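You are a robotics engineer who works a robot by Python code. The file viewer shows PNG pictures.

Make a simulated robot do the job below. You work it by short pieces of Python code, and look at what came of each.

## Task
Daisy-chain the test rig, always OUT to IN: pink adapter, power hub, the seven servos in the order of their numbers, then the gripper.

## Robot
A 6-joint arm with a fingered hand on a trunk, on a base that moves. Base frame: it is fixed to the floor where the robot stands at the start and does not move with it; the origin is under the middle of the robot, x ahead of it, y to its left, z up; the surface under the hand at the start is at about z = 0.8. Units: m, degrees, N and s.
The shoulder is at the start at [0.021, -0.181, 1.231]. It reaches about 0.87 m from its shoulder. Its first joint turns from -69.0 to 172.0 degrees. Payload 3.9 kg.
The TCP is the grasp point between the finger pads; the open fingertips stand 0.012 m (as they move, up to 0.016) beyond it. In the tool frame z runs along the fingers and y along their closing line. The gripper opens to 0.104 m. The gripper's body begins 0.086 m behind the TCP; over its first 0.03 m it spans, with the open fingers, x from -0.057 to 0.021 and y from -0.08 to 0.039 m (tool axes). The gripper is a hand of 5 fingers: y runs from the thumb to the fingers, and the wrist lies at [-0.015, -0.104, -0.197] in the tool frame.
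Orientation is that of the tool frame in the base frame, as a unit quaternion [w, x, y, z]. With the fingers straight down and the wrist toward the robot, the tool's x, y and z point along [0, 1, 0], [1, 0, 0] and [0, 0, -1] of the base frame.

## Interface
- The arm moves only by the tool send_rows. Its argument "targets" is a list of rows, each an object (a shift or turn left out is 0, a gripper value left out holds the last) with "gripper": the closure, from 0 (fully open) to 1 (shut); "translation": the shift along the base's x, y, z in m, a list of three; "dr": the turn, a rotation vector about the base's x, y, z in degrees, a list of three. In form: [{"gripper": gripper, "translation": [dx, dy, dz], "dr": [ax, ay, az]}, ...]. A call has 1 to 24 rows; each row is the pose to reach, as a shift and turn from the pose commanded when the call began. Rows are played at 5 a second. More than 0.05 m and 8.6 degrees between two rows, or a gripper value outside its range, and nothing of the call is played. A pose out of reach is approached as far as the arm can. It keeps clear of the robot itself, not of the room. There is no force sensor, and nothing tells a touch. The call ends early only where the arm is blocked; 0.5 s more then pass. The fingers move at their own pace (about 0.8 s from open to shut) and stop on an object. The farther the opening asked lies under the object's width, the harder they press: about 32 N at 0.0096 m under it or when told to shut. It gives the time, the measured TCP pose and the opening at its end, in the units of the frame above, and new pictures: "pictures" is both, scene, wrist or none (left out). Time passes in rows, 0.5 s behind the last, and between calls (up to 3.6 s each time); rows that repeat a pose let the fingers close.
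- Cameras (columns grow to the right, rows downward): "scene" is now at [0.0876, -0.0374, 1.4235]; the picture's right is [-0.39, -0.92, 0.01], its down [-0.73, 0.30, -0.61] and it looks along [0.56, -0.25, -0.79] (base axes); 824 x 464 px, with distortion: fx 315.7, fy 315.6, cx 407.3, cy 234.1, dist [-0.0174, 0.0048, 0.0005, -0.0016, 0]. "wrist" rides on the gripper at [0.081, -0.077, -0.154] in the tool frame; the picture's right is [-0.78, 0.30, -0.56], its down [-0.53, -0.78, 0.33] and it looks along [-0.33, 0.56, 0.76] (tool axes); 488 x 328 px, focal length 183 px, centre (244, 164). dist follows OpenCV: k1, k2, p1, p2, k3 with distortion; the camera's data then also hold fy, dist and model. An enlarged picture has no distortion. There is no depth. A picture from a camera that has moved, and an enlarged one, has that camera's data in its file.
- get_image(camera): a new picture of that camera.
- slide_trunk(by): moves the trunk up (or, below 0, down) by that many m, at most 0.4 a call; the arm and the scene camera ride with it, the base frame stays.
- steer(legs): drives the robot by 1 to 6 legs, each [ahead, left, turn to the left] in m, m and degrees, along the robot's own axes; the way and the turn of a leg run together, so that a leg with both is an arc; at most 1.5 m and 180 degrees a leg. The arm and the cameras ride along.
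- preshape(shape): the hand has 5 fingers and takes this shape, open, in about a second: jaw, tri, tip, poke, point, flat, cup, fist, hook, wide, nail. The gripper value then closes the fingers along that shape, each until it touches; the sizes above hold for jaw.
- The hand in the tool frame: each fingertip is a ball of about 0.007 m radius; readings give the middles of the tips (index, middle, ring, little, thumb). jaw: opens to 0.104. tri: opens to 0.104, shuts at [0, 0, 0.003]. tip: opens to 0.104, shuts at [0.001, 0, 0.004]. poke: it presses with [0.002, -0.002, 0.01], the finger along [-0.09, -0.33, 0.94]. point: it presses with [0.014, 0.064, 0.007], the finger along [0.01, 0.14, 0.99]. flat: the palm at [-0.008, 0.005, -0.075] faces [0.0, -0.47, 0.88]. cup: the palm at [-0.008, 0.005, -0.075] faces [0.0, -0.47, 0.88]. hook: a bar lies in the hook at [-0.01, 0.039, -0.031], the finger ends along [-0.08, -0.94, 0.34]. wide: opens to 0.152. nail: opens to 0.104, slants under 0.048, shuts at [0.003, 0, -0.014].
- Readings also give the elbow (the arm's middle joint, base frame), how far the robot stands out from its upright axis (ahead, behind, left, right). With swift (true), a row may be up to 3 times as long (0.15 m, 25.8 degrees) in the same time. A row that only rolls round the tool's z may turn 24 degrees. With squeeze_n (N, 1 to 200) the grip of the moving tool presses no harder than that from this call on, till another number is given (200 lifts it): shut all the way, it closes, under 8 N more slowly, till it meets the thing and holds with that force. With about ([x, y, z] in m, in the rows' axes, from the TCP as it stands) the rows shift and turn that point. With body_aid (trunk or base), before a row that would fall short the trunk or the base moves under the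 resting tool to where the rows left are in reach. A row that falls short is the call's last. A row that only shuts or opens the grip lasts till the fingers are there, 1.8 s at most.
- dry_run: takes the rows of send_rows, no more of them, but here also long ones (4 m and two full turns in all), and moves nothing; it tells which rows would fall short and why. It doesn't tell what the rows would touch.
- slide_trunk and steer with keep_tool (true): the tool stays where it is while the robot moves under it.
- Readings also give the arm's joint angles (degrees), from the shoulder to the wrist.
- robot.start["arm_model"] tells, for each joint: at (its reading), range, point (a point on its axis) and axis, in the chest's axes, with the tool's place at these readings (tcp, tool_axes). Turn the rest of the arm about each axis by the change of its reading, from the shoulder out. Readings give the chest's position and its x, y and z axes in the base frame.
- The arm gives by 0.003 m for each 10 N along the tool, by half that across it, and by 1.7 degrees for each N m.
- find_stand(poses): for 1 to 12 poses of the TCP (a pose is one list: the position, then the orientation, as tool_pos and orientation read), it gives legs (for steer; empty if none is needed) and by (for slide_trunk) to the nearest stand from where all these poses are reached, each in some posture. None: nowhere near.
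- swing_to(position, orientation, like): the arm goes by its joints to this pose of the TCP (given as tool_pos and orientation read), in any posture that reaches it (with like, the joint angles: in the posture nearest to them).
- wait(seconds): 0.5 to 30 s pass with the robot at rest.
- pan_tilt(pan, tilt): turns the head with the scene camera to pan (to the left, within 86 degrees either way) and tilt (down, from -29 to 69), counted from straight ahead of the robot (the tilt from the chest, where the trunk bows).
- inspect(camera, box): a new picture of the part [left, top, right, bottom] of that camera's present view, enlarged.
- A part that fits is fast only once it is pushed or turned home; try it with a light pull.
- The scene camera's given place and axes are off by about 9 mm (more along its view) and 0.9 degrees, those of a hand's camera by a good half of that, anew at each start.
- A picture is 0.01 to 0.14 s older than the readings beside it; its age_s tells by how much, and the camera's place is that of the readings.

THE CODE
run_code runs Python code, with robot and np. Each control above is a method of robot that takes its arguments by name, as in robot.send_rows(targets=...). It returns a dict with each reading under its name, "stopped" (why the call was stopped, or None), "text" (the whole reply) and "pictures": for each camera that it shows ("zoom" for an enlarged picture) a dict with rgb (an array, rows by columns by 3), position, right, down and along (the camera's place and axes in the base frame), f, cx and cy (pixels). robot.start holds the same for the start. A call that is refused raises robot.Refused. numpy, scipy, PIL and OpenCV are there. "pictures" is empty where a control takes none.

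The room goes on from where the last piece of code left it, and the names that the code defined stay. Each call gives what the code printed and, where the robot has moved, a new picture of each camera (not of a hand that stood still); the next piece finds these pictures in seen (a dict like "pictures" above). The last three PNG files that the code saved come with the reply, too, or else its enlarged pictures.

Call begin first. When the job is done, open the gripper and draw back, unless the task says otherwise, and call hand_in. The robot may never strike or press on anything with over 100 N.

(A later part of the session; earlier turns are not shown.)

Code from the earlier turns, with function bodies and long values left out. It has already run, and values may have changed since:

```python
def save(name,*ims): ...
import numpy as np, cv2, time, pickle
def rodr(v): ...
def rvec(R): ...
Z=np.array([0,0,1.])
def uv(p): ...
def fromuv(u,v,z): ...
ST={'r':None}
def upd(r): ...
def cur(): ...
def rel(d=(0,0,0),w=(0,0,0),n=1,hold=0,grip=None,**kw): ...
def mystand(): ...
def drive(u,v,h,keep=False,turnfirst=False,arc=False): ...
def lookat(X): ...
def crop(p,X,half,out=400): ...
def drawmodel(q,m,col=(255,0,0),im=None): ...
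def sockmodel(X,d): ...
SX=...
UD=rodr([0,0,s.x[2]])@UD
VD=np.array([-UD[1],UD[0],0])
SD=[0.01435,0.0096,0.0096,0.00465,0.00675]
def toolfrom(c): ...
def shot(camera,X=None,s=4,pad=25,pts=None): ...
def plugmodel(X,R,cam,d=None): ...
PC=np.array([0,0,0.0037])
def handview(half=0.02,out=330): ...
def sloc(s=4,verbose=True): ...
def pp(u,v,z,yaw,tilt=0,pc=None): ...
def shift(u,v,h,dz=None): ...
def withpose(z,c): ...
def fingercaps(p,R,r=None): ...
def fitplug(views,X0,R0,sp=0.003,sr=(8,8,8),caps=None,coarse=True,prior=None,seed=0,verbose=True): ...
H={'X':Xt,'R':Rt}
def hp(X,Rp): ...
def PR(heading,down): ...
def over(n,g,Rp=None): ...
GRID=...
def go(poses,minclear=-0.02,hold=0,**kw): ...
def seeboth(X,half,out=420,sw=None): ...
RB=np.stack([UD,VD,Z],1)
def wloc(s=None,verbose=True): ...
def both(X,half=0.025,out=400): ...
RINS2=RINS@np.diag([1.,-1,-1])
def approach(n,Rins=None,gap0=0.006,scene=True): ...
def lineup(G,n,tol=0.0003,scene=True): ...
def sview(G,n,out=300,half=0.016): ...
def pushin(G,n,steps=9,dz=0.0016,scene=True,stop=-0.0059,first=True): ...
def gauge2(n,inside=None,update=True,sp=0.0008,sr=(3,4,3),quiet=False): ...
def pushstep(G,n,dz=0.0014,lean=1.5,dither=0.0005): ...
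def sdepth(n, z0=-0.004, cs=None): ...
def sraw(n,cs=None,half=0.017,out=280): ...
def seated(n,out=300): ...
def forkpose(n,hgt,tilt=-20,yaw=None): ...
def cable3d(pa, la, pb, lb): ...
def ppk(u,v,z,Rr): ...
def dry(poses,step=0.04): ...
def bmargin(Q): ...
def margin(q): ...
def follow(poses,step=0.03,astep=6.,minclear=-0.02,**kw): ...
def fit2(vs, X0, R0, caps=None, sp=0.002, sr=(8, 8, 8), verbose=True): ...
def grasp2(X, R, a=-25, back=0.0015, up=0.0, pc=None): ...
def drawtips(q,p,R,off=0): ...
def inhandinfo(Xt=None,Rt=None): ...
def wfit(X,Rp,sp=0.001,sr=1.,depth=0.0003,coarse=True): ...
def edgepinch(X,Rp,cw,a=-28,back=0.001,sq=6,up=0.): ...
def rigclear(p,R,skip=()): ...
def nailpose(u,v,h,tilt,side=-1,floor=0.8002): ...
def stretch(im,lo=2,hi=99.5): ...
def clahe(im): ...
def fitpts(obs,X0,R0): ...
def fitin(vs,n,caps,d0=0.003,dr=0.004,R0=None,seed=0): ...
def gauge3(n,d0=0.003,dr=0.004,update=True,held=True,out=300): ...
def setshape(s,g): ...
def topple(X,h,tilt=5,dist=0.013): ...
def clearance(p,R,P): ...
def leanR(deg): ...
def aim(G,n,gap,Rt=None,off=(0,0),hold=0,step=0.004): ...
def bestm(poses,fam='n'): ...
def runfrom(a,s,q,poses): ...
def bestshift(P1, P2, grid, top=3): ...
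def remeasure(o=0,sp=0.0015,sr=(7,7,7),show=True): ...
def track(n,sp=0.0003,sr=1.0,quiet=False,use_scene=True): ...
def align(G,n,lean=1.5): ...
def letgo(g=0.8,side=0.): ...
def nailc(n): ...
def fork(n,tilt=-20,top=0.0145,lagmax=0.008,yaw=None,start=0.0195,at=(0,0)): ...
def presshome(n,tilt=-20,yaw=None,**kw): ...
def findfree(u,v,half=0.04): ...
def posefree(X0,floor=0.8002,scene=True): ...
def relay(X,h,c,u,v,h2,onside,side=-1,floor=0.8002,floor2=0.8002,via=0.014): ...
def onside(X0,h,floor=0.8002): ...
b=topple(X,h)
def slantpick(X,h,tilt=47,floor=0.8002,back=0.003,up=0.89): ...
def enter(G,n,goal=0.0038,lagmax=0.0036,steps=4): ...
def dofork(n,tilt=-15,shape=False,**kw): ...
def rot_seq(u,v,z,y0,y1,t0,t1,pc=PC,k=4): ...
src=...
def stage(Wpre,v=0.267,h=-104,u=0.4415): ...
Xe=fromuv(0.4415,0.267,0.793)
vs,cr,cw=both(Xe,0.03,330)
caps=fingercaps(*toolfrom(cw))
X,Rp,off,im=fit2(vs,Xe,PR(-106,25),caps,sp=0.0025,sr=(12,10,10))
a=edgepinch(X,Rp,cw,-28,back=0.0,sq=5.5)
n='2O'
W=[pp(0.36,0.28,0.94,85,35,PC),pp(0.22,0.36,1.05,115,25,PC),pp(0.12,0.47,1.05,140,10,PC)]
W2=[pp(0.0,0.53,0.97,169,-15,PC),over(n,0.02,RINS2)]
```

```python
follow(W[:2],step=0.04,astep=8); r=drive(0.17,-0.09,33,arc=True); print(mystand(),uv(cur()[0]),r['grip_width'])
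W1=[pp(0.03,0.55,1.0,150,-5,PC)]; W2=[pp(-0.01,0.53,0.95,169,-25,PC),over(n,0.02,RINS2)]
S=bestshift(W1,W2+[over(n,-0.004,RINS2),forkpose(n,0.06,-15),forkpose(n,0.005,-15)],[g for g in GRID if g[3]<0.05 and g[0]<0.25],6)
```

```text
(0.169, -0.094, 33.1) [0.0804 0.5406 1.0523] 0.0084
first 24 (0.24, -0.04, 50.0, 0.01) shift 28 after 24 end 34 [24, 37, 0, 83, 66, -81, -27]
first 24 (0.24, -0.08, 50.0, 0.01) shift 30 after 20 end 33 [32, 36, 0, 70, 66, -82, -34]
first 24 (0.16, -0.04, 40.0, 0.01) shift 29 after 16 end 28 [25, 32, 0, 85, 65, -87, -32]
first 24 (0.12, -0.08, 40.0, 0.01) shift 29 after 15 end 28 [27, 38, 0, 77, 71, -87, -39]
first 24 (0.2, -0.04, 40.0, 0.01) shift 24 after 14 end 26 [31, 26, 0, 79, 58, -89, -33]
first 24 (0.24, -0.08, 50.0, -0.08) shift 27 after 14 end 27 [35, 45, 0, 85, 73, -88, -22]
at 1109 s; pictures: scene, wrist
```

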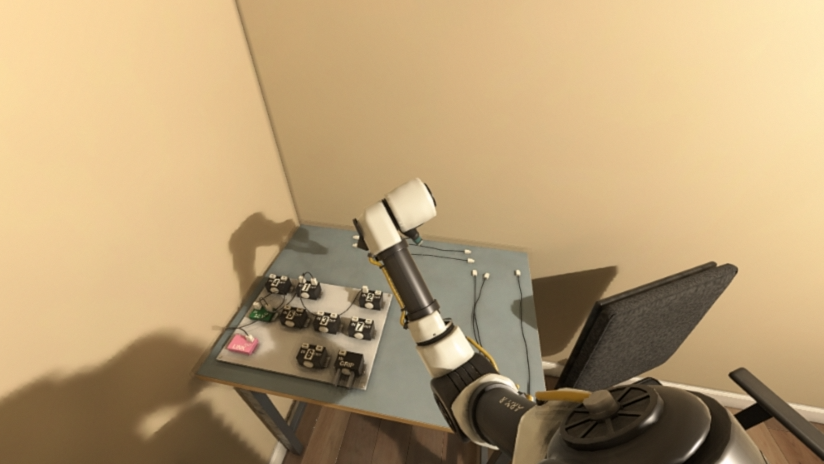

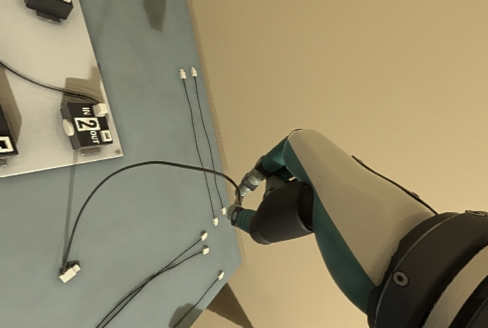

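```python
follow(W1); shift(0.2,-0.08,48,-0.03); follow(W2,hold=2); lookat(SX[n]-0.1*UD-0.05*VD)
G=remeasure(); save('a.png',G['im']); save('b.png',*[c['rgb'] for c in seeboth(SX[n]+0.02*Z-0.02*VD,0.10,500)])
```

```text
stand (0.203, -0.078, 48.1) -0.028 tool moved mm [0.1 5.3 1.2] J [14.4, 76.6, 0.0, 108.8, 80.6, -67.3, 8.4]
{'n': 73, 'vis': 86, 'inl': 70, 'med': 0.23}
in tool [-2.2  0.6  6.8] a -29.5 yaw -1.2 roll 2.8 | tips in plug frame [-4.4  9.3 -1. ] [ -4.2 -13.7  -0.1] w 0.0074
at 1120 s; pictures: scene, wrist, a.png, b.png
```

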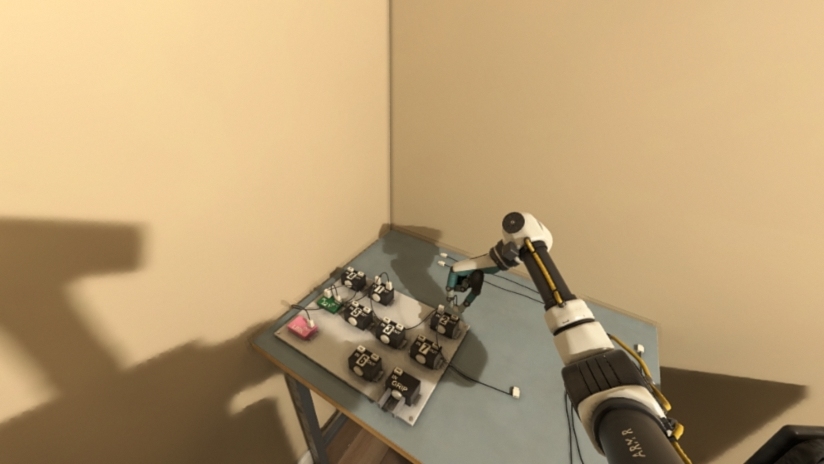

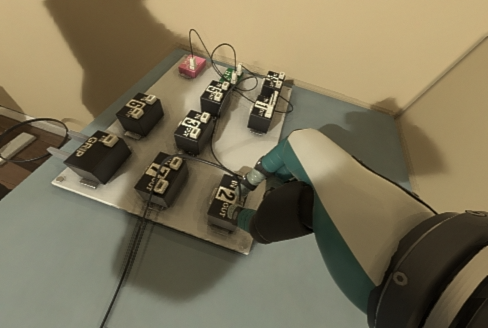

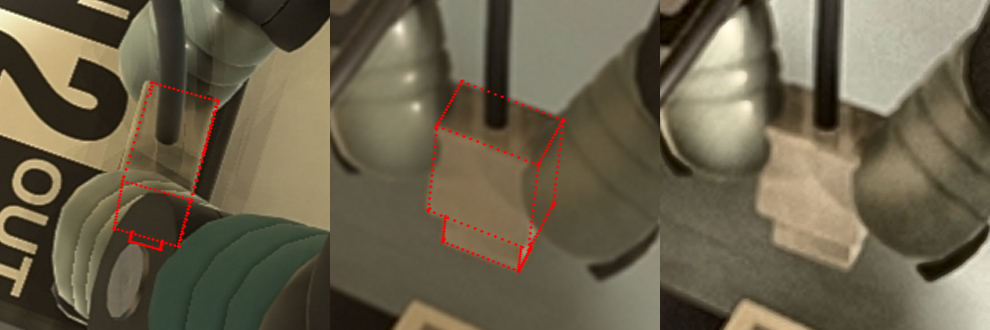

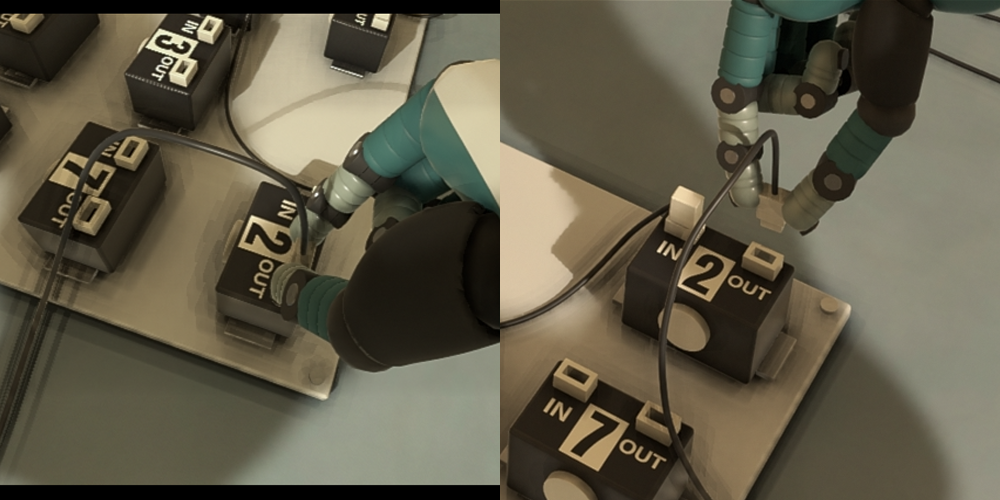

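```python
aim(G,n,0.010,leanR(1.5),step=0.008,hold=1); G=gauge2(n,sp=0.0006,sr=(3,3,3)); inhandinfo()
G=align(G,n); b=G['im']; G=enter(G,n,goal=0.0035); inhandinfo(); save('a.png',G['seq']); save('b.png',b,G['im'])
```

```text
2O nose [-0.3   0.07 10.14] rot [ 1.  -0.1 -0.2] loc [20, 27] q 0.83 w 0.0074
in tool [-2.3  0.7  7.1] a -29.5 yaw -1.2 roll 2.8 | tips in plug frame [-4.8  9.1 -1. ] [ -4.5 -13.8  -0. ] w 0.0074
2O nose [ 0.01 -0.64  2.93] rot [1.9 0.1 0.3] loc [17, 27] q 0.69 slip [-0.2 -0.1 -0. ] [-0.   0.   0.3]
2O nose [-0.66 -0.88  0.94] rot [1.8 0.2 0.4] loc [18, 27] q 0.80 slip [-0.1 -0.1 -0.2] [-0.1  0.   0.2]
2O nose [-0.5   0.53  1.21] rot [1.9 0.7 0.1] loc [17, 26] q 0.67 slip [-0.3 -0.   0.1] [ 0.4 -0.1  0.4]
2O nose [-0.03  0.47  1.24] rot [1.7 1.  0.1] loc [17, 26] q 0.68 slip [0.1 0.  0.1] [-0.   0.2  0.3]
2O nose [0.46 0.29 0.69] rot [3.5 1.2 0.1] loc [17, 26] q 0.64 slip [-0.1 -0.   0.1] [-0.1 -1.8  0.3]
2O nose [ 0.12 -0.29  1.94] rot [1.6 0.4 0.1] loc [16, 27] q 0.78 slip [-0.   0.  -0.1] [-0.5  0.1  0.3]
2O nose [0.36 0.5  2.03] rot [1.6 0.5 0.4] loc [16, 27] q 0.81 slip [0.1 0.1 0.1] [-0.2  0.1  0. ]
Traceback (most recent call last):
  File "code227", line 2, in <module>
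    G=align(G,n); b=G['im']; G=enter(G,n,goal=0.0035); inhandinfo(); save('a.png',G['seq']); save('b.png',b,G['im'])
                               ~~~~~^^^^^^^^^^^^^^^^^
AssertionError
at 1126 s; pictures: scene, wrist, 4138_zoom.png, 4140_zoom.png, 4141_zoom.png
```

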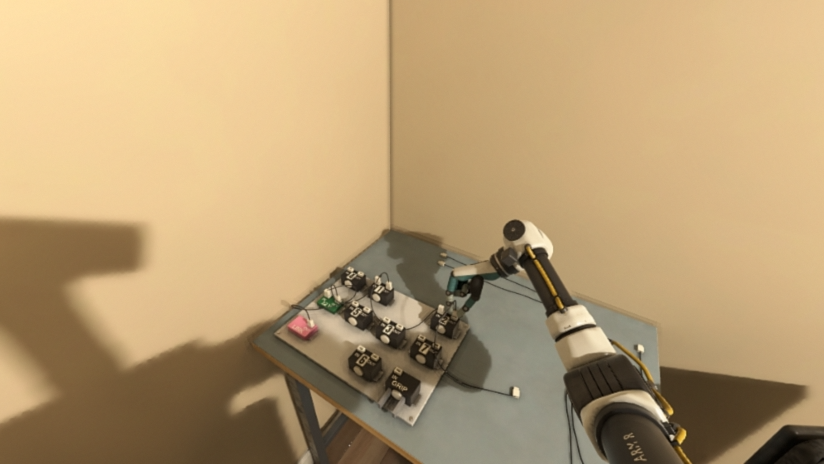

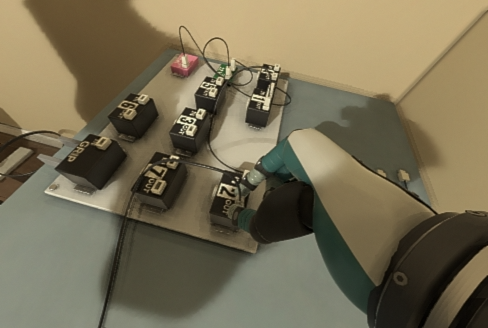

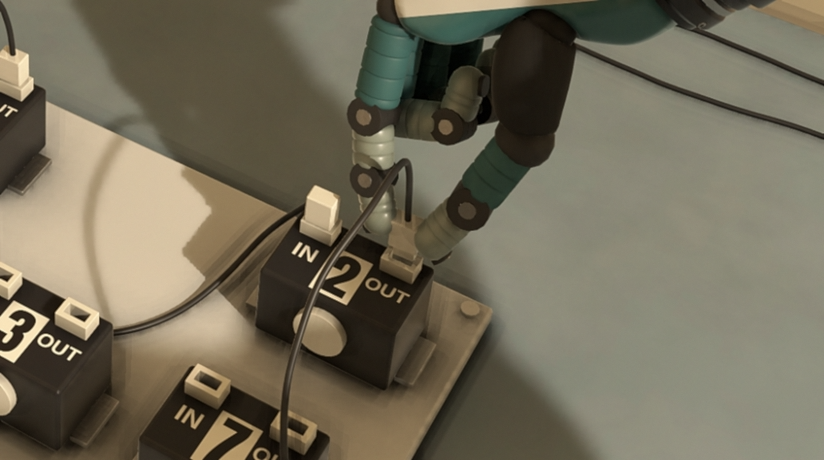

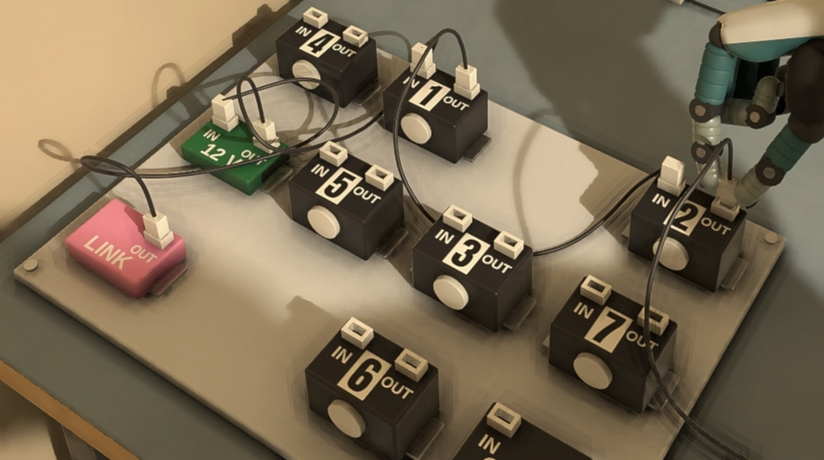

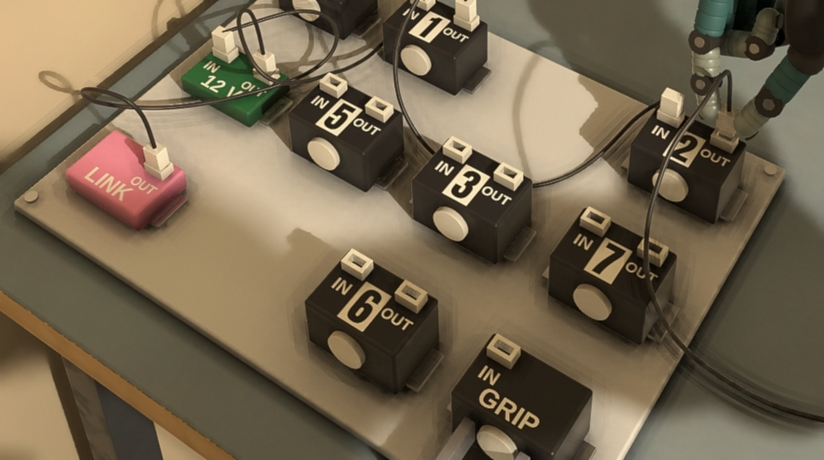

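```python
src='''
def align(G,n,lean=1.5):
    if G['e'][2]>0.004: aim(G,n,0.0028,leanR(lean),hold=1,step=0.008); G=track(n)
    for k in range(8):
        assert G['q']>0.5,'poor fit'
        bad=np.abs(G['w']-[lean,0,0]).max()>2.8; e=G['e']
        if not bad and np.abs(e[:2]).max()<(0.00028 if k<3 else 0.00038) and 0.0001<e[2]<0.0022: break
        G2=dict(G)
        if not bad: G2['tip']=G['tip']-(0.2 if k==0 else 0.4)*(e[0]*UD+e[1]*VD)
        aim(G2,n,0.0015 if bad else min(max(e[2]-0.0002,0.0007),0.0016),leanR(lean) if bad else None,hold=0); G=track(n)
    return G
'''
open('lib38.py','w').write(src); exec(src)
G=align(G,n); b=G['im']; save('b.png',b); G=enter(G,n,goal=0.0035); inhandinfo(); save('a.png',G['seq']); save('b.png',b,G['im'])
```

```text
2O nose [-0.66 -0.26  1.01] rot [0.8 0.5 1.5] loc [16, 27] q 0.70 slip [ 0.1 -0.  -0. ] [-1.1  0.8  0.1]
2O nose [-0.35 -0.4   1.02] rot [0.8 0.8 1.5] loc [16, 27] q 0.78 slip [-0.  0.  0.] [-0.1  0.1  0.3]
2O nose [-0.39 -0.39  1.06] rot [0.8 1.3 1.7] loc [16, 27] q 0.78 slip [-0.  -0.1  0. ] [-0.2 -0.1  0.4]
2O nose [-0.26  0.54  0.72] rot [1.4 1.5 1.4] loc [16, 27] q 0.75 slip [-0.2  0.   0.1] [ 0.3 -0.5  0.2]
2O nose [-0.34  0.57  0.61] rot [1.6 1.7 1.2] loc [16, 27] q 0.89 slip [ 0.  0. -0.] [ 0.1 -0.2  0.2]
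2O nose [-0.13  0.5   0.69] rot [2.  1.8 1.4] loc [17, 26] q 0.88 slip [0.  0.1 0. ] [-0.2 -0.4  0.1]
2O nose [-0.23  0.51  0.67] rot [2.1 1.9 1.5] loc [17, 26] q 0.83 slip [-0.   0.1  0. ] [-0.1 -0.1  0.1]
2O nose [ 0.48 -0.48  1.23] rot [0.8 1.8 1.7] loc [16, 27] q 0.59 slip [ 0.2  0.  -0.1] [-0.1  1.3  0. ]
Traceback (most recent call last):
  File "code228", line 14, in <module>
    G=align(G,n); b=G['im']; save('b.png',b); G=enter(G,n,goal=0.0035); inhandinfo(); save('a.png',G['seq']); save('b.png',b,G['im'])
                                                ~~~~~^^^^^^^^^^^^^^^^^
AssertionError
at 1130 s; pictures: scene, wrist, b.png
```

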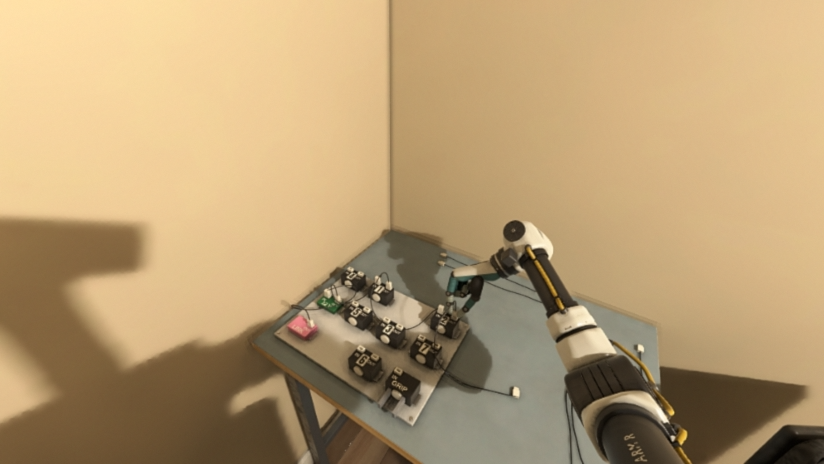

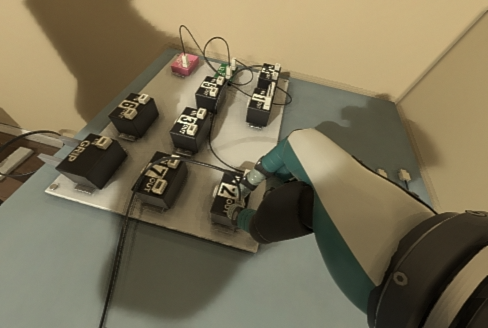

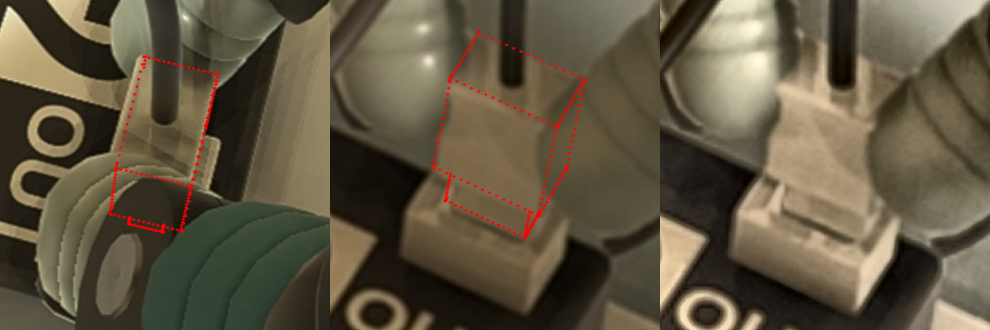

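```python
src=open('lib35.py').read().replace("<0.00045","<0.00065").replace("[{'translation':(d-k*dz*Z).tolist()} for k in (0.15,0.55,1.0)]","[{'translation':(d-k*dz*Z+0.0005*(a*UD+b*VD)).tolist()} for k,a,b in ((0.3,0,0),(0.55,0,1),(0.7,0,-1),(0.8,-1,0),(0.9,1,0),(1.0,0,0))]")
open('lib35.py','w').write(src); exec(src)
G=enter(G,n,goal=0.0035); inhandinfo(); save('a.png',G['seq']); save('b.png',G['im'])
```

```text
2O nose [-0.32  0.2  -1.2 ] rot [1.  1.9 2. ] loc [19, 27] q 0.61 slip [ 0.2 -0.   0.3] [-0.3 -0.2  0. ]
   lag 0.4 [-0.3 -0.1 -2.2]
2O depth 1.5 rot [ 0.5 -0.3  1.6] q 0.60 w 0.0074 pinch [ 1.4 -1.3 15.3]
   lag 0.9 [-0.6  0.2 -3.3]
2O depth 1.6 rot [ 0.2 -1.2  0. ] q 0.67 w 0.0075 pinch [ 1.6 -1.2 14.8]
   lag 1.9 [-0.5  0.3 -3.7]
2O depth 1.9 rot [0.7 0.1 1. ] q 0.52 w 0.0076 pinch [ 1.6 -1.9 14.1]
   lag 2.7 [-0.5 -0.3 -4.4]
2O depth 0.8 rot [2.2 0.6 0. ] q 0.48 w 0.0082 pinch [ 1.7 -0.8 13.6]
   lag 3.3 [-0.5  0.3 -5.4]
in tool [0.2 0.5 4.1] a -31.5 yaw 0.6 roll 3.0 | tips in plug frame [-0.7  9.4 -0.2] [ -2.3 -12.2   0.1] w 0.0082
at 1134 s; pictures: scene, wrist, a.png, b.png
```

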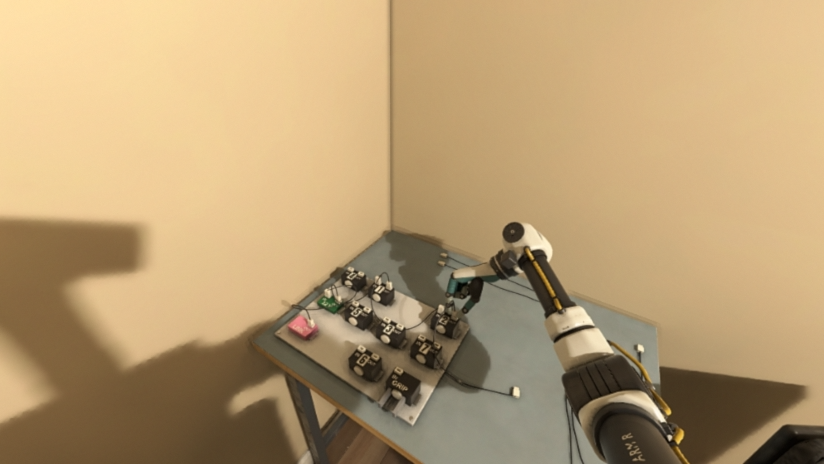

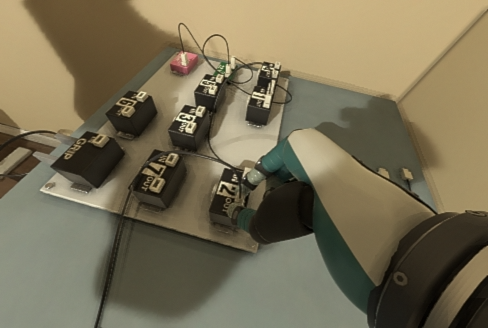

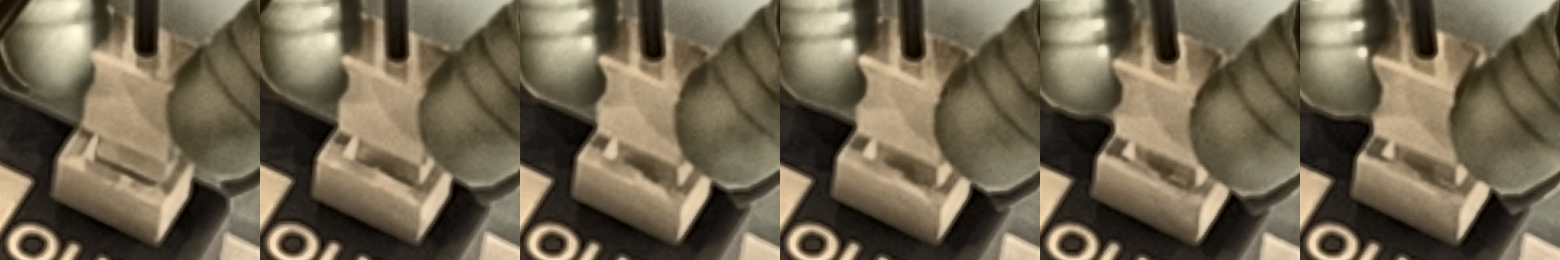

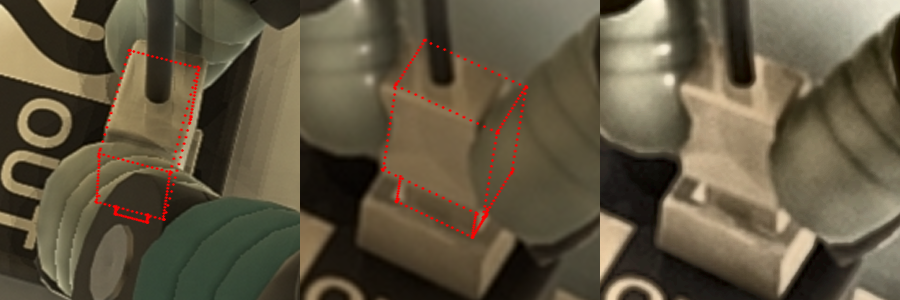

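```python
ims=[]
for k in range(2):
    z0=G['p'][2]; rel((0.0011*UD-0.0003*VD)*(k==0)-0.0012*Z,n=2,hold=1,grip=1.0,squeeze_n=9); G=gauge3(n,d0=0.0025+0.0007*k,dr=0.002); H['lag']+=0.0012-(z0-G['p'][2]); print('lag',H['lag']); ims.append(G['im'])
save('a.png',np.concatenate(ims,0))
```

```text
2O depth 1.9 rot [ 0.3 -3.9  0. ] q 0.71 w 0.0092 pinch [ 1.7 -1.  13.2]
lag 0.004168711499967063
2O depth 1.8 rot [-0.1  0.5  0.8] q 0.65 w 0.0092 pinch [ 1.7 -0.6 12.8]
lag 0.004993971702167279
at 1136 s; pictures: scene, wrist, a.png
```

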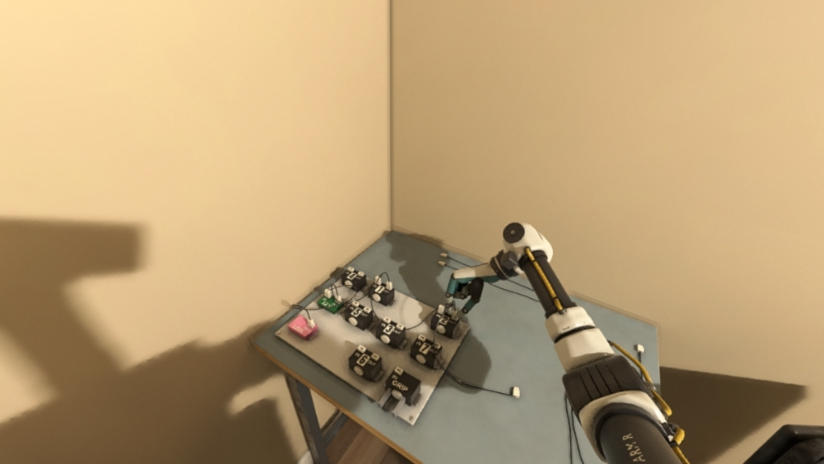

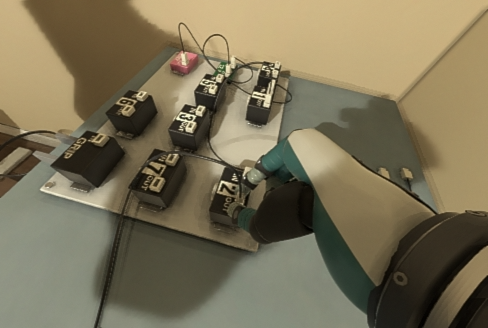

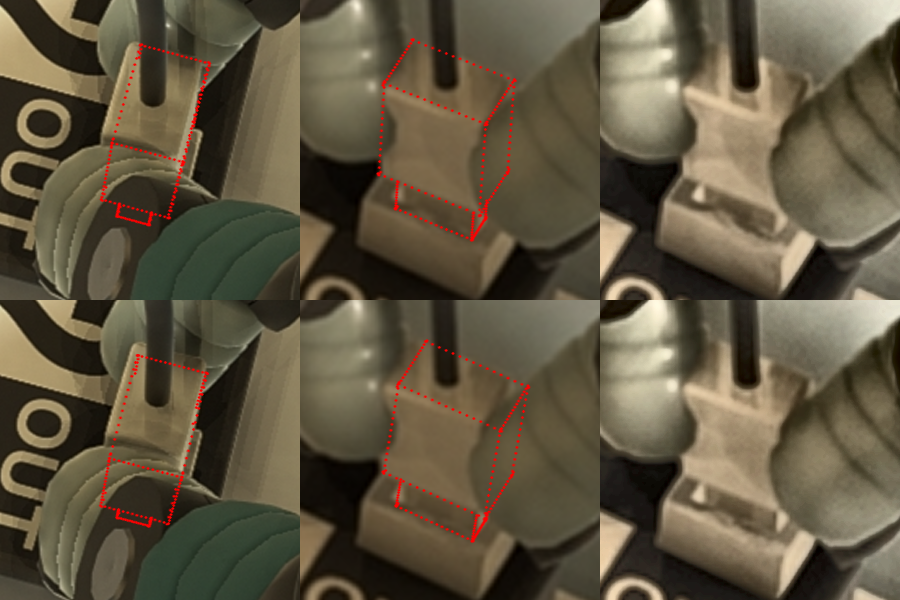

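```python
q=crop(G['vs'][1],SX[n]+0.002*Z,0.012,650); save('a.png',clahe(q['rgb']),drawmodel(q,sockmodel(SX[n],SD),(0,120,255),clahe(q['rgb'])))
q=crop(G['vs'][1],SX[n]+0.012*Z-0.012*UD,0.04,600); save('b.png',q['rgb'],crop(G['vs'][0],SX[n]+0.012*Z-0.012*UD,0.028,600)['rgb'])
f=np.array(ST['r']['fingertips']); print([np.round(uv(G['p']+G['R']@x-SX[n])*1000,1) for x in f[[0,4]]])
```

```text
[array([-8.5, -1. , 12.3]), array([11.9, -0.3, 13.4])]
at 1136 s; pictures: a.png, b.png
```

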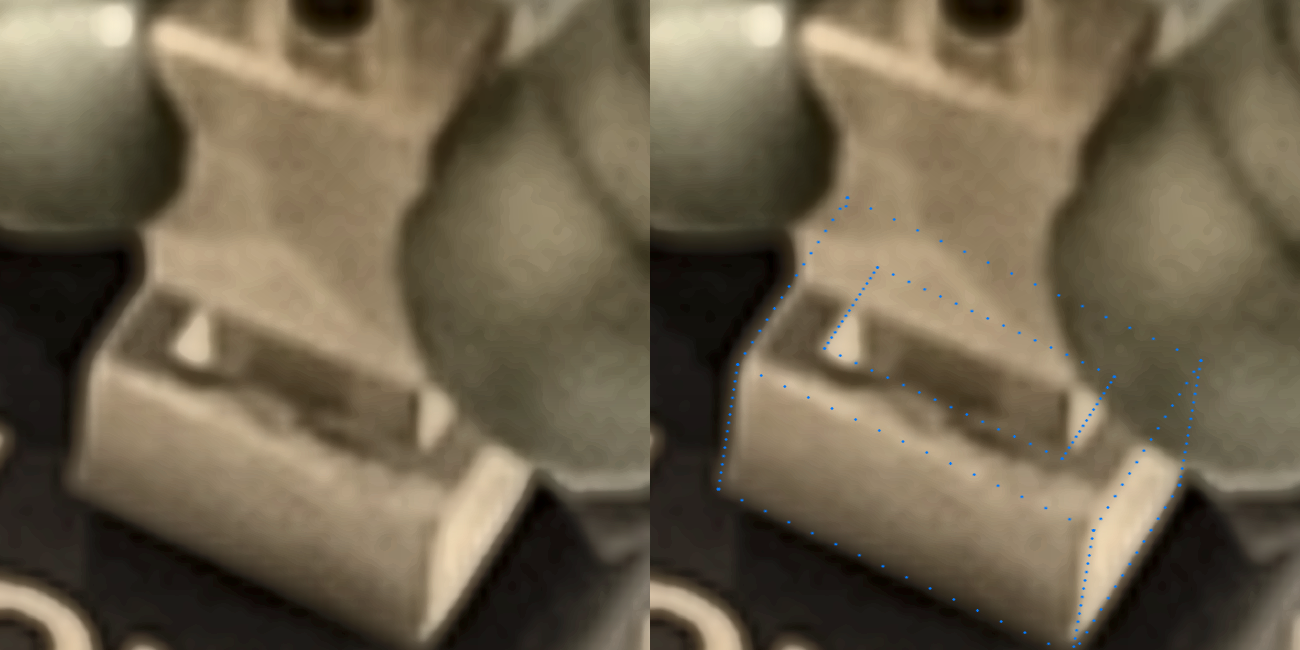

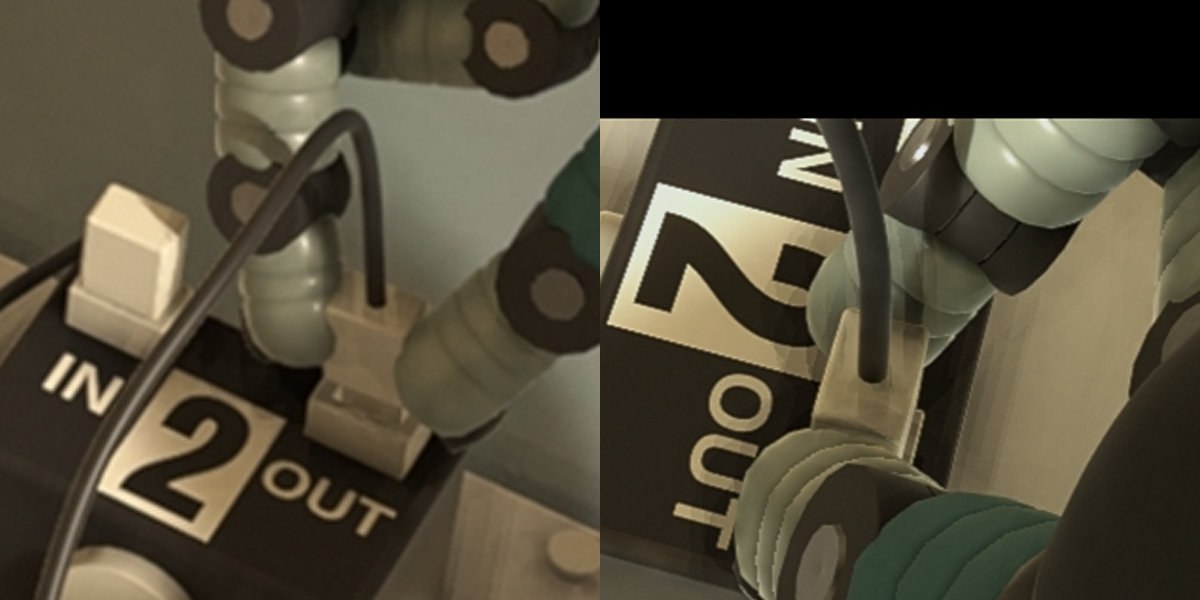

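```python
rel(0.016*Z,n=4,hold=1,grip=1.0,squeeze_n=6)
H['R']=rodr([0,np.radians(-30),0])@np.array([[0,0,-1.],[0,1,0],[1,0,0]]); H['X']=np.array([0.0,0.0005,0.004])
G=remeasure(sp=0.001,sr=(4,5,5)); print(uv(G['tip']-SX[n])*1000,uv(np.degrees(rvec(G['Rp']@RINS2.T))))
qs=[crop(v,G['X'],0.016,450) for v in G['vs']]; save('a.png',*[drawmodel(q,plugmodel(G['X'],G['Rp'],q['position']),im=clahe(q['rgb'])) for q in qs],clahe(qs[1]['rgb']))
```

```text
{'n': 72, 'vis': 90, 'inl': 60, 'med': 0.22}
in tool [-3.2  0.3  5.9] a -34.5 yaw 4.5 roll 5.9 | tips in plug frame [-3.3  9.3 -2. ] [ -4.1 -13.7  -0.3] w 0.0084
[2.7527 1.8216 5.3635] [5.5403 4.0307 3.1383]
at 1137 s; pictures: scene, wrist, a.png
```

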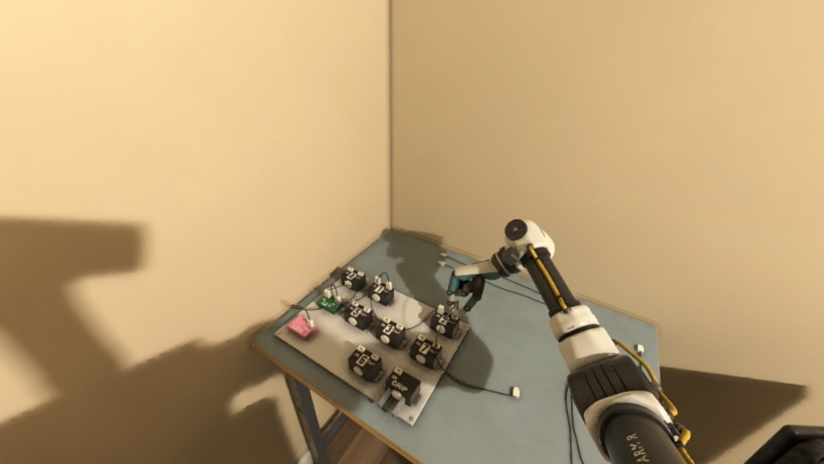

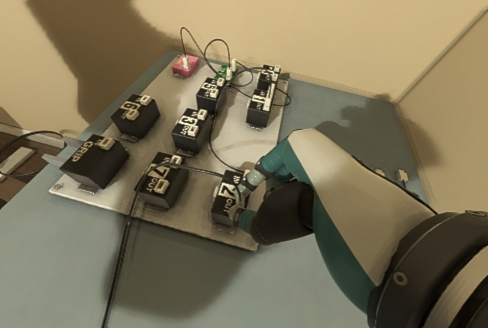

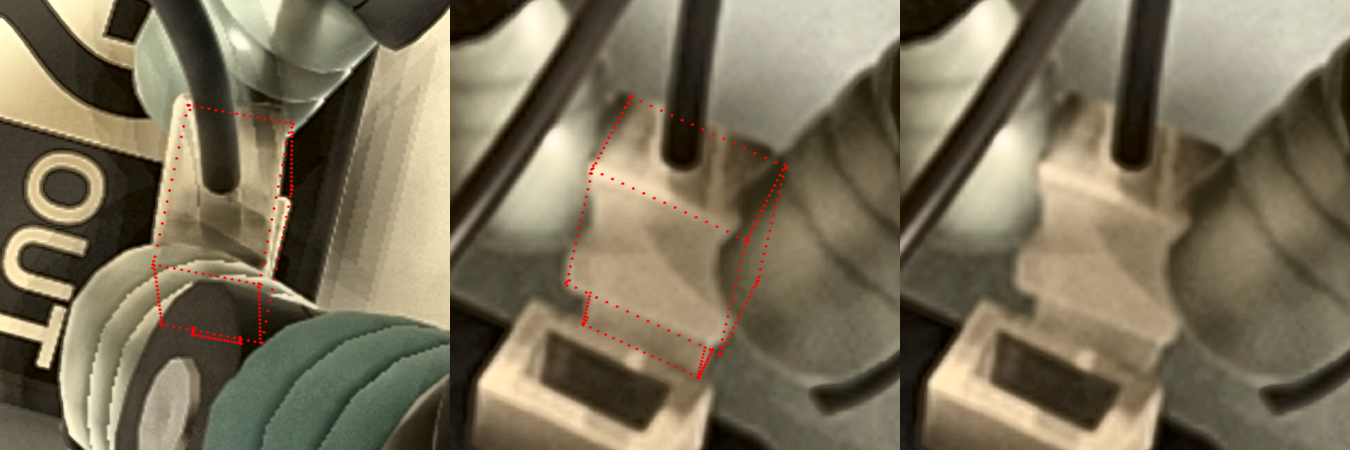

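```python
src='''
def cleanfit(n=None,seeds=4,sp=0.0007,sr=(3,4,4)):
    cw=wloc(verbose=False); p,R=toolfrom(cw); X0=p+R@H['X']; R0=R@H['R']; caps=fingercaps(p,R)
    vs=[withpose(shot('wrist',X0,s=6,pad=5),cw),withpose(shot('scene',X0,s=6,pad=5),sloc(verbose=False))]; out=[]
    for s in range(seeds):
        X,Rp,info=fitplug(vs,X0,R0,sp=sp,sr=sr,caps=caps,coarse=s>0,seed=s,verbose=False,prior=lambda y:np.r_[y[:3]/0.002,y[3:]/0.15]); out.append((info['inl']/max(info['vis'],1)-0.3*info['med'],X,Rp,info))
    out.sort(key=lambda o:-o[0])
    for sc,X,Rp,info in out: print('  %.2f'%sc,np.round(uv(X+Rp@[0.013,0,0]-SX[n])*1000,2),np.round(uv(np.degrees(rvec(Rp@RINS2.T))),1),info)
    _,X,Rp,info=out[0]; H['X'],H['R']=R.T@(X-p),R.T@Rp; tip=X+Rp@[0.013,0,0]; e=uv(tip-SX[n]); inhandinfo()
    G=dict(q=info['inl']/max(info['vis'],1),e=e,w=uv(np.degrees(rvec(Rp@RINS2.T))),tip=tip,X=X,Rp=Rp,Rt=RINS2,p=p,R=R,vs=vs,S=SX[n],d=-e[2])
    qs=[crop(v,X+0.003*Rp[:,0],0.015,450) for v in vs]; G['im']=np.concatenate([drawmodel(q,plugmodel(X,Rp,q['position']),im=clahe(q['rgb'])) for q in qs]+[clahe(qs[1]['rgb'])],1)
    return G
'''
open('lib39.py','w').write(src); exec(src)
aim(G,n,0.014,leanR(1.5),step=0.008,hold=1); G=cleanfit(n); save('a.png',G['im'])
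```

```text
0.80 [ 0.81 -1.3  14.9 ] [-2.2 -4.   2.3] {'n': 74, 'vis': 82, 'inl': 69, 'med': 0.15}
  0.79 [ 0.79 -1.3  14.86] [-2.3 -3.4  2. ] {'n': 71, 'vis': 78, 'inl': 66, 'med': 0.18}
  0.74 [ 0.82 -1.31 14.91] [-2.2 -4.3  2.3] {'n': 76, 'vis': 87, 'inl': 68, 'med': 0.15}
  0.64 [-0.31 -1.28 14.82] [-1.9 -2.5  3.3] {'n': 69, 'vis': 93, 'inl': 64, 'med': 0.16}
in tool [-2.4 -0.1  5.8] a -31.7 yaw -0.1 roll 7.9 | tips in plug frame [-2.5  9.  -0.7] [ -2.5 -12.8  -1.2] w 0.0061
at 1138 s; pictures: scene, wrist, a.png
```

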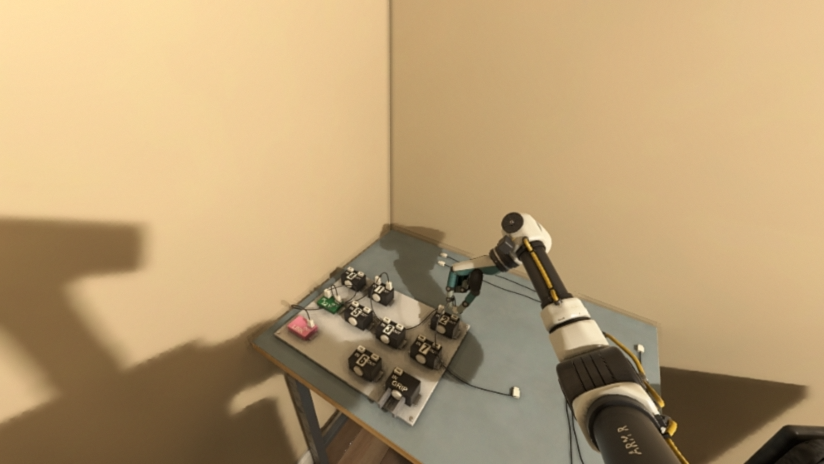

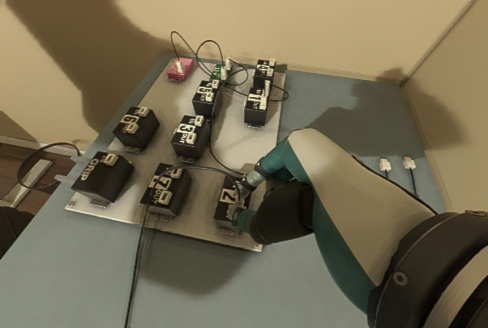

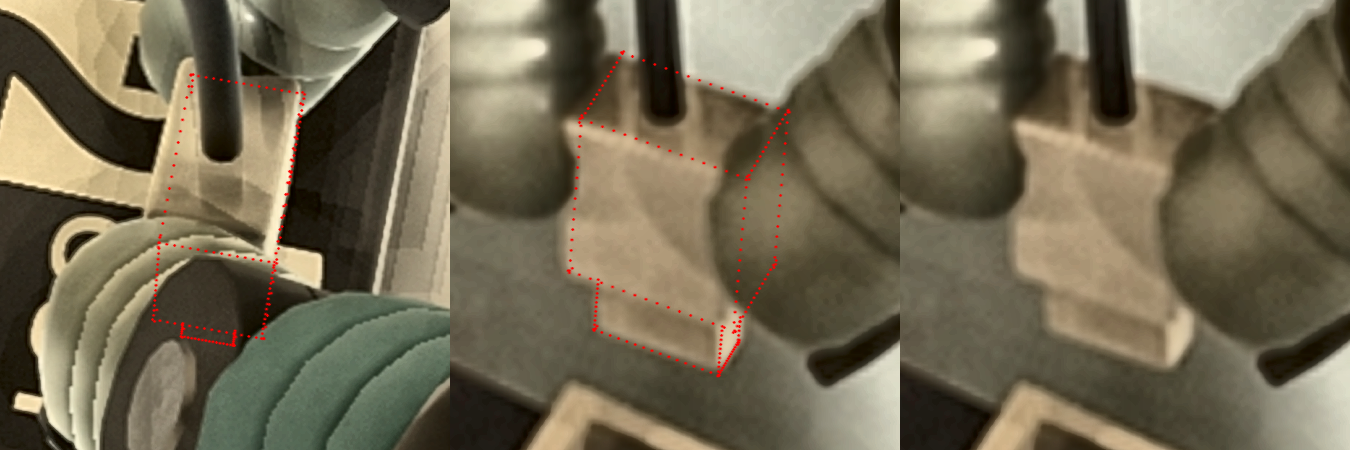

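```python
dR=rodr(RB@np.radians([1.0,-1.3,0])); G['Rp']=dR@G['Rp']; G['X']=G['tip']-G['Rp']@[0.013,0,0]; H['X'],H['R']=G['R'].T@(G['X']-G['p']),G['R'].T@G['Rp']
aim(G,n,0.012,leanR(1.0),step=0.008,hold=1); G=cleanfit(n); save('a.png',G['im'])
```

```text
0.80 [-0.14 -0.1  11.87] [ 2.5  1.7 -1.2] {'n': 71, 'vis': 74, 'inl': 63, 'med': 0.16}
  0.80 [-0.14 -0.1  11.87] [ 2.5  1.7 -1.2] {'n': 71, 'vis': 74, 'inl': 63, 'med': 0.16}
  0.79 [-0.14 -0.1  11.87] [ 2.5  1.7 -1.1] {'n': 71, 'vis': 75, 'inl': 63, 'med': 0.17}
  0.72 [-0.11 -0.05 11.81] [ 2.6  0.1 -0.4] {'n': 79, 'vis': 85, 'inl': 66, 'med': 0.19}
in tool [-2.3 -0.2  6.5] a -33.8 yaw 0.7 roll 7.1 | tips in plug frame [-3.   9.  -0.3] [ -3.2 -12.8  -0.6] w 0.0061
at 1139 s; pictures: scene, wrist, a.png
```

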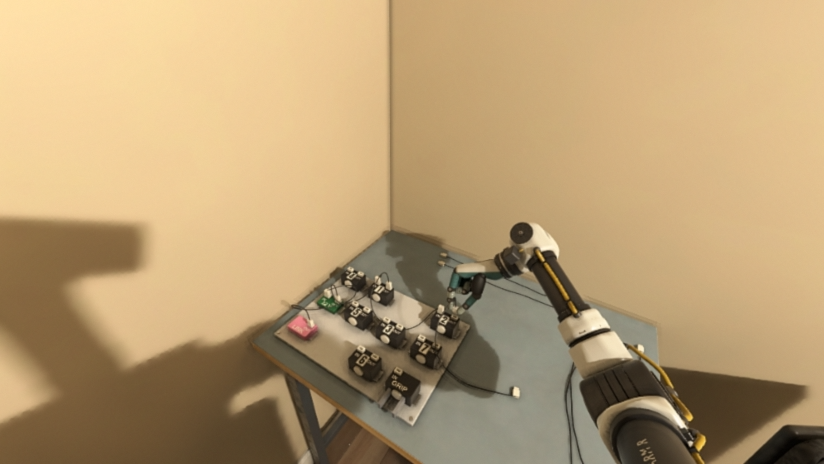

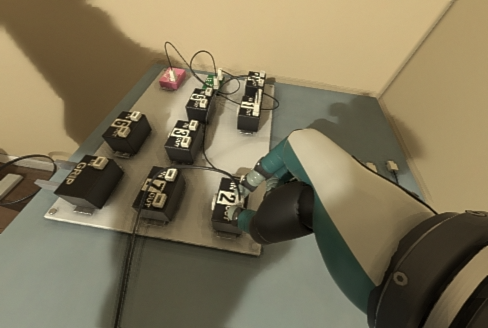

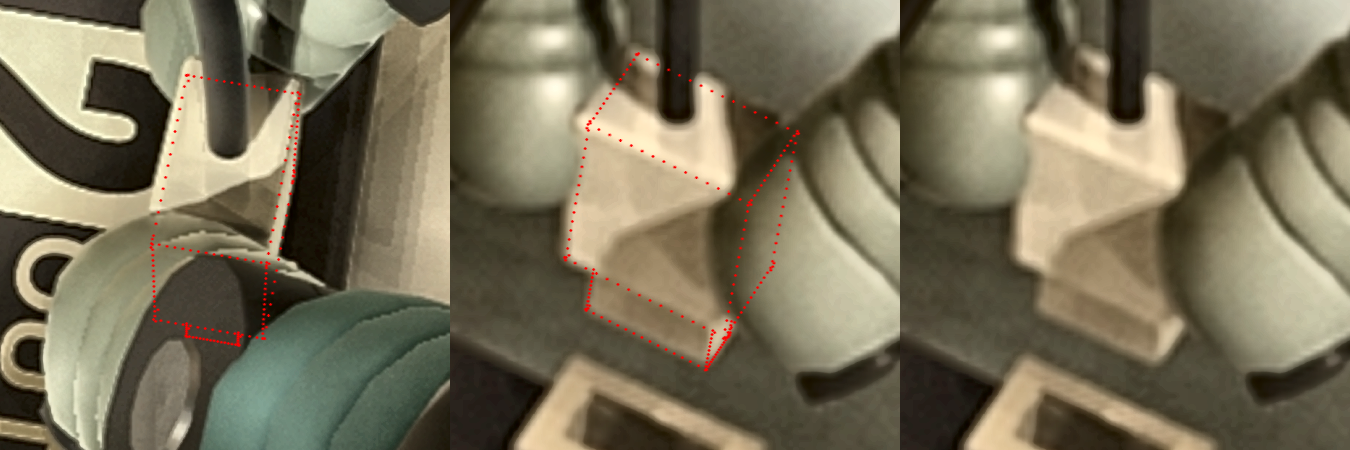

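```python
src='''
def blind(n,quiet=False):
    cw=wloc(verbose=False); p,R=toolfrom(cw); X=p+R@H['X']; Rp=R@H['R']; tip=X+Rp@[0.013,0,0]; e=uv(tip-SX[n]); w=uv(np.degrees(rvec(Rp@RINS2.T)))
    if not quiet: print(n,'nose',np.round(e*1000,2),'rot',np.round(w,1),cw['loc'] and (cw['loc']['n'],cw['loc']['med']))
    return dict(q=1,e=e,w=w,tip=tip,X=X,Rp=Rp,Rt=RINS2,p=p,R=R,S=SX[n],d=-e[2],cw=cw)
def look(G,n,out=330,half=0.015):
    vs=[withpose(shot('wrist',G['X'],s=6,pad=5),G['cw']),withpose(shot('scene',G['X'],s=6,pad=5),sloc(verbose=False))]; G['vs']=vs; qs=[crop(v,SX[n]+0.007*Z,half,out) for v in vs]
    G['im']=np.concatenate([drawmodel(q,plugmodel(G['X'],G['Rp'],q['position']),im=clahe(q['rgb'])) for q in qs]+[clahe(qs[1]['rgb'])],1); return G['im']
def align(G,n):
    if G['e'][2]>0.004: aim(G,n,0.0028,hold=0,step=0.006); G=blind(n)
    for k in range(7):
        e=G['e']
        if np.abs(e[:2]).max()<(0.0003 if k<3 else 0.00045) and 0.0002<e[2]<0.0022: break
        G2=dict(G); G2['tip']=G['tip']-(0.2 if k==0 else 0.35)*(e[0]*UD+e[1]*VD)
        aim(G2,n,min(max(e[2]-0.0002,0.0009),0.0017),hold=0); G=blind(n)
    look(G,n); return G
def enter(G,n,travel=0.0055,lagmax=0.0036,steps=4):
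    ims=[sview(G,n,260)]; assert np.abs(G['e'][:2]).max()<0.00075
    dz=G['e'][2]+0.0014; z0=G['e'][2]; d=-G['e'][0]*UD-G['e'][1]*VD
    upd(robot.send_rows(targets=[{'translation':(d-k*dz*Z+0.0005*(a*UD+b*VD)).tolist()} for k,a,b in ((0.3,0,0),(0.55,0,1),(0.7,0,-1),(0.8,-1,0),(0.9,1,0),(1.0,0,0))]))
    G=blind(n); H['lag']=dz-(z0-G['e'][2]); print('      lag %.1f'%(H['lag']*1000)); look(G,n); ims.append(sview(G,n,260))
    for k in range(steps):
        z0=G['e'][2]; dz=0.0015; d=np.clip(-0.7*G['e'],-0.0007,0.0007); d=d[0]*UD+d[1]*VD
        upd(robot.send_rows(targets=[{'translation':(d-k*dz*Z+0.0005*(a*UD+b*VD)).tolist()} for k,a,b in ((0.3,-1,0.5),(0.7,1,-0.5),(1.0,0,0))]))
        G=blind(n); H['lag']+=dz-(z0-G['e'][2]); print('      lag %.1f'%(H['lag']*1000)); look(G,n); ims.append(sview(G,n,260))
        if G['d']>travel or H['lag']>lagmax: break
    d=G['d']; G=gauge3(n,d0=min(d-0.0008,0.004),dr=0.003,update=False); G['seq']=np.concatenate([clahe(i) for i in ims[-6:]],1); return G
'''
open('lib40.py','w').write(src); exec(src)
G=align(G,n); b=G['im']; save('b.png',b); G=enter(G,n); save('a.png',G['seq']); save('b.png',b,G['im'])
```

```text
2O nose [ 0.55 -1.27  1.95] rot [ 2.4  1.7 -1.1] (17, 0.09)
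2O nose [0.04 0.39 2.35] rot [ 2.4  1.7 -1.1] (18, 0.11)
2O nose [0.14 0.94 1.04] rot [ 2.4  1.7 -1.2] (19, 0.13)
2O nose [-0.18  0.43  1.12] rot [ 2.4  1.7 -1.1] (18, 0.11)
2O nose [-0.24 -0.08 -1.28] rot [ 2.4  1.7 -1.1] (18, 0.1)
      lag 0.1
2O nose [ 0.68 -0.51 -2.65] rot [ 2.4  1.7 -1.1] (19, 0.11)
      lag 0.2
2O nose [-0.08  0.36 -3.23] rot [ 2.4  1.7 -1.1] (18, 0.1)
      lag 1.2
2O nose [-0.69 -0.32 -4.12] rot [ 2.4  1.7 -1.1] (18, 0.11)
      lag 1.8
2O nose [-0.64  0.13 -5.13] rot [ 2.4  1.8 -1. ] (18, 0.12)
      lag 2.3
2O depth 1.6 rot [ 8.3 -1.2 -1.4] q 0.63 w 0.0104 pinch [ 1.  -2.6 13.3]
at 1147 s; pictures: scene, wrist, a.png, b.png
```

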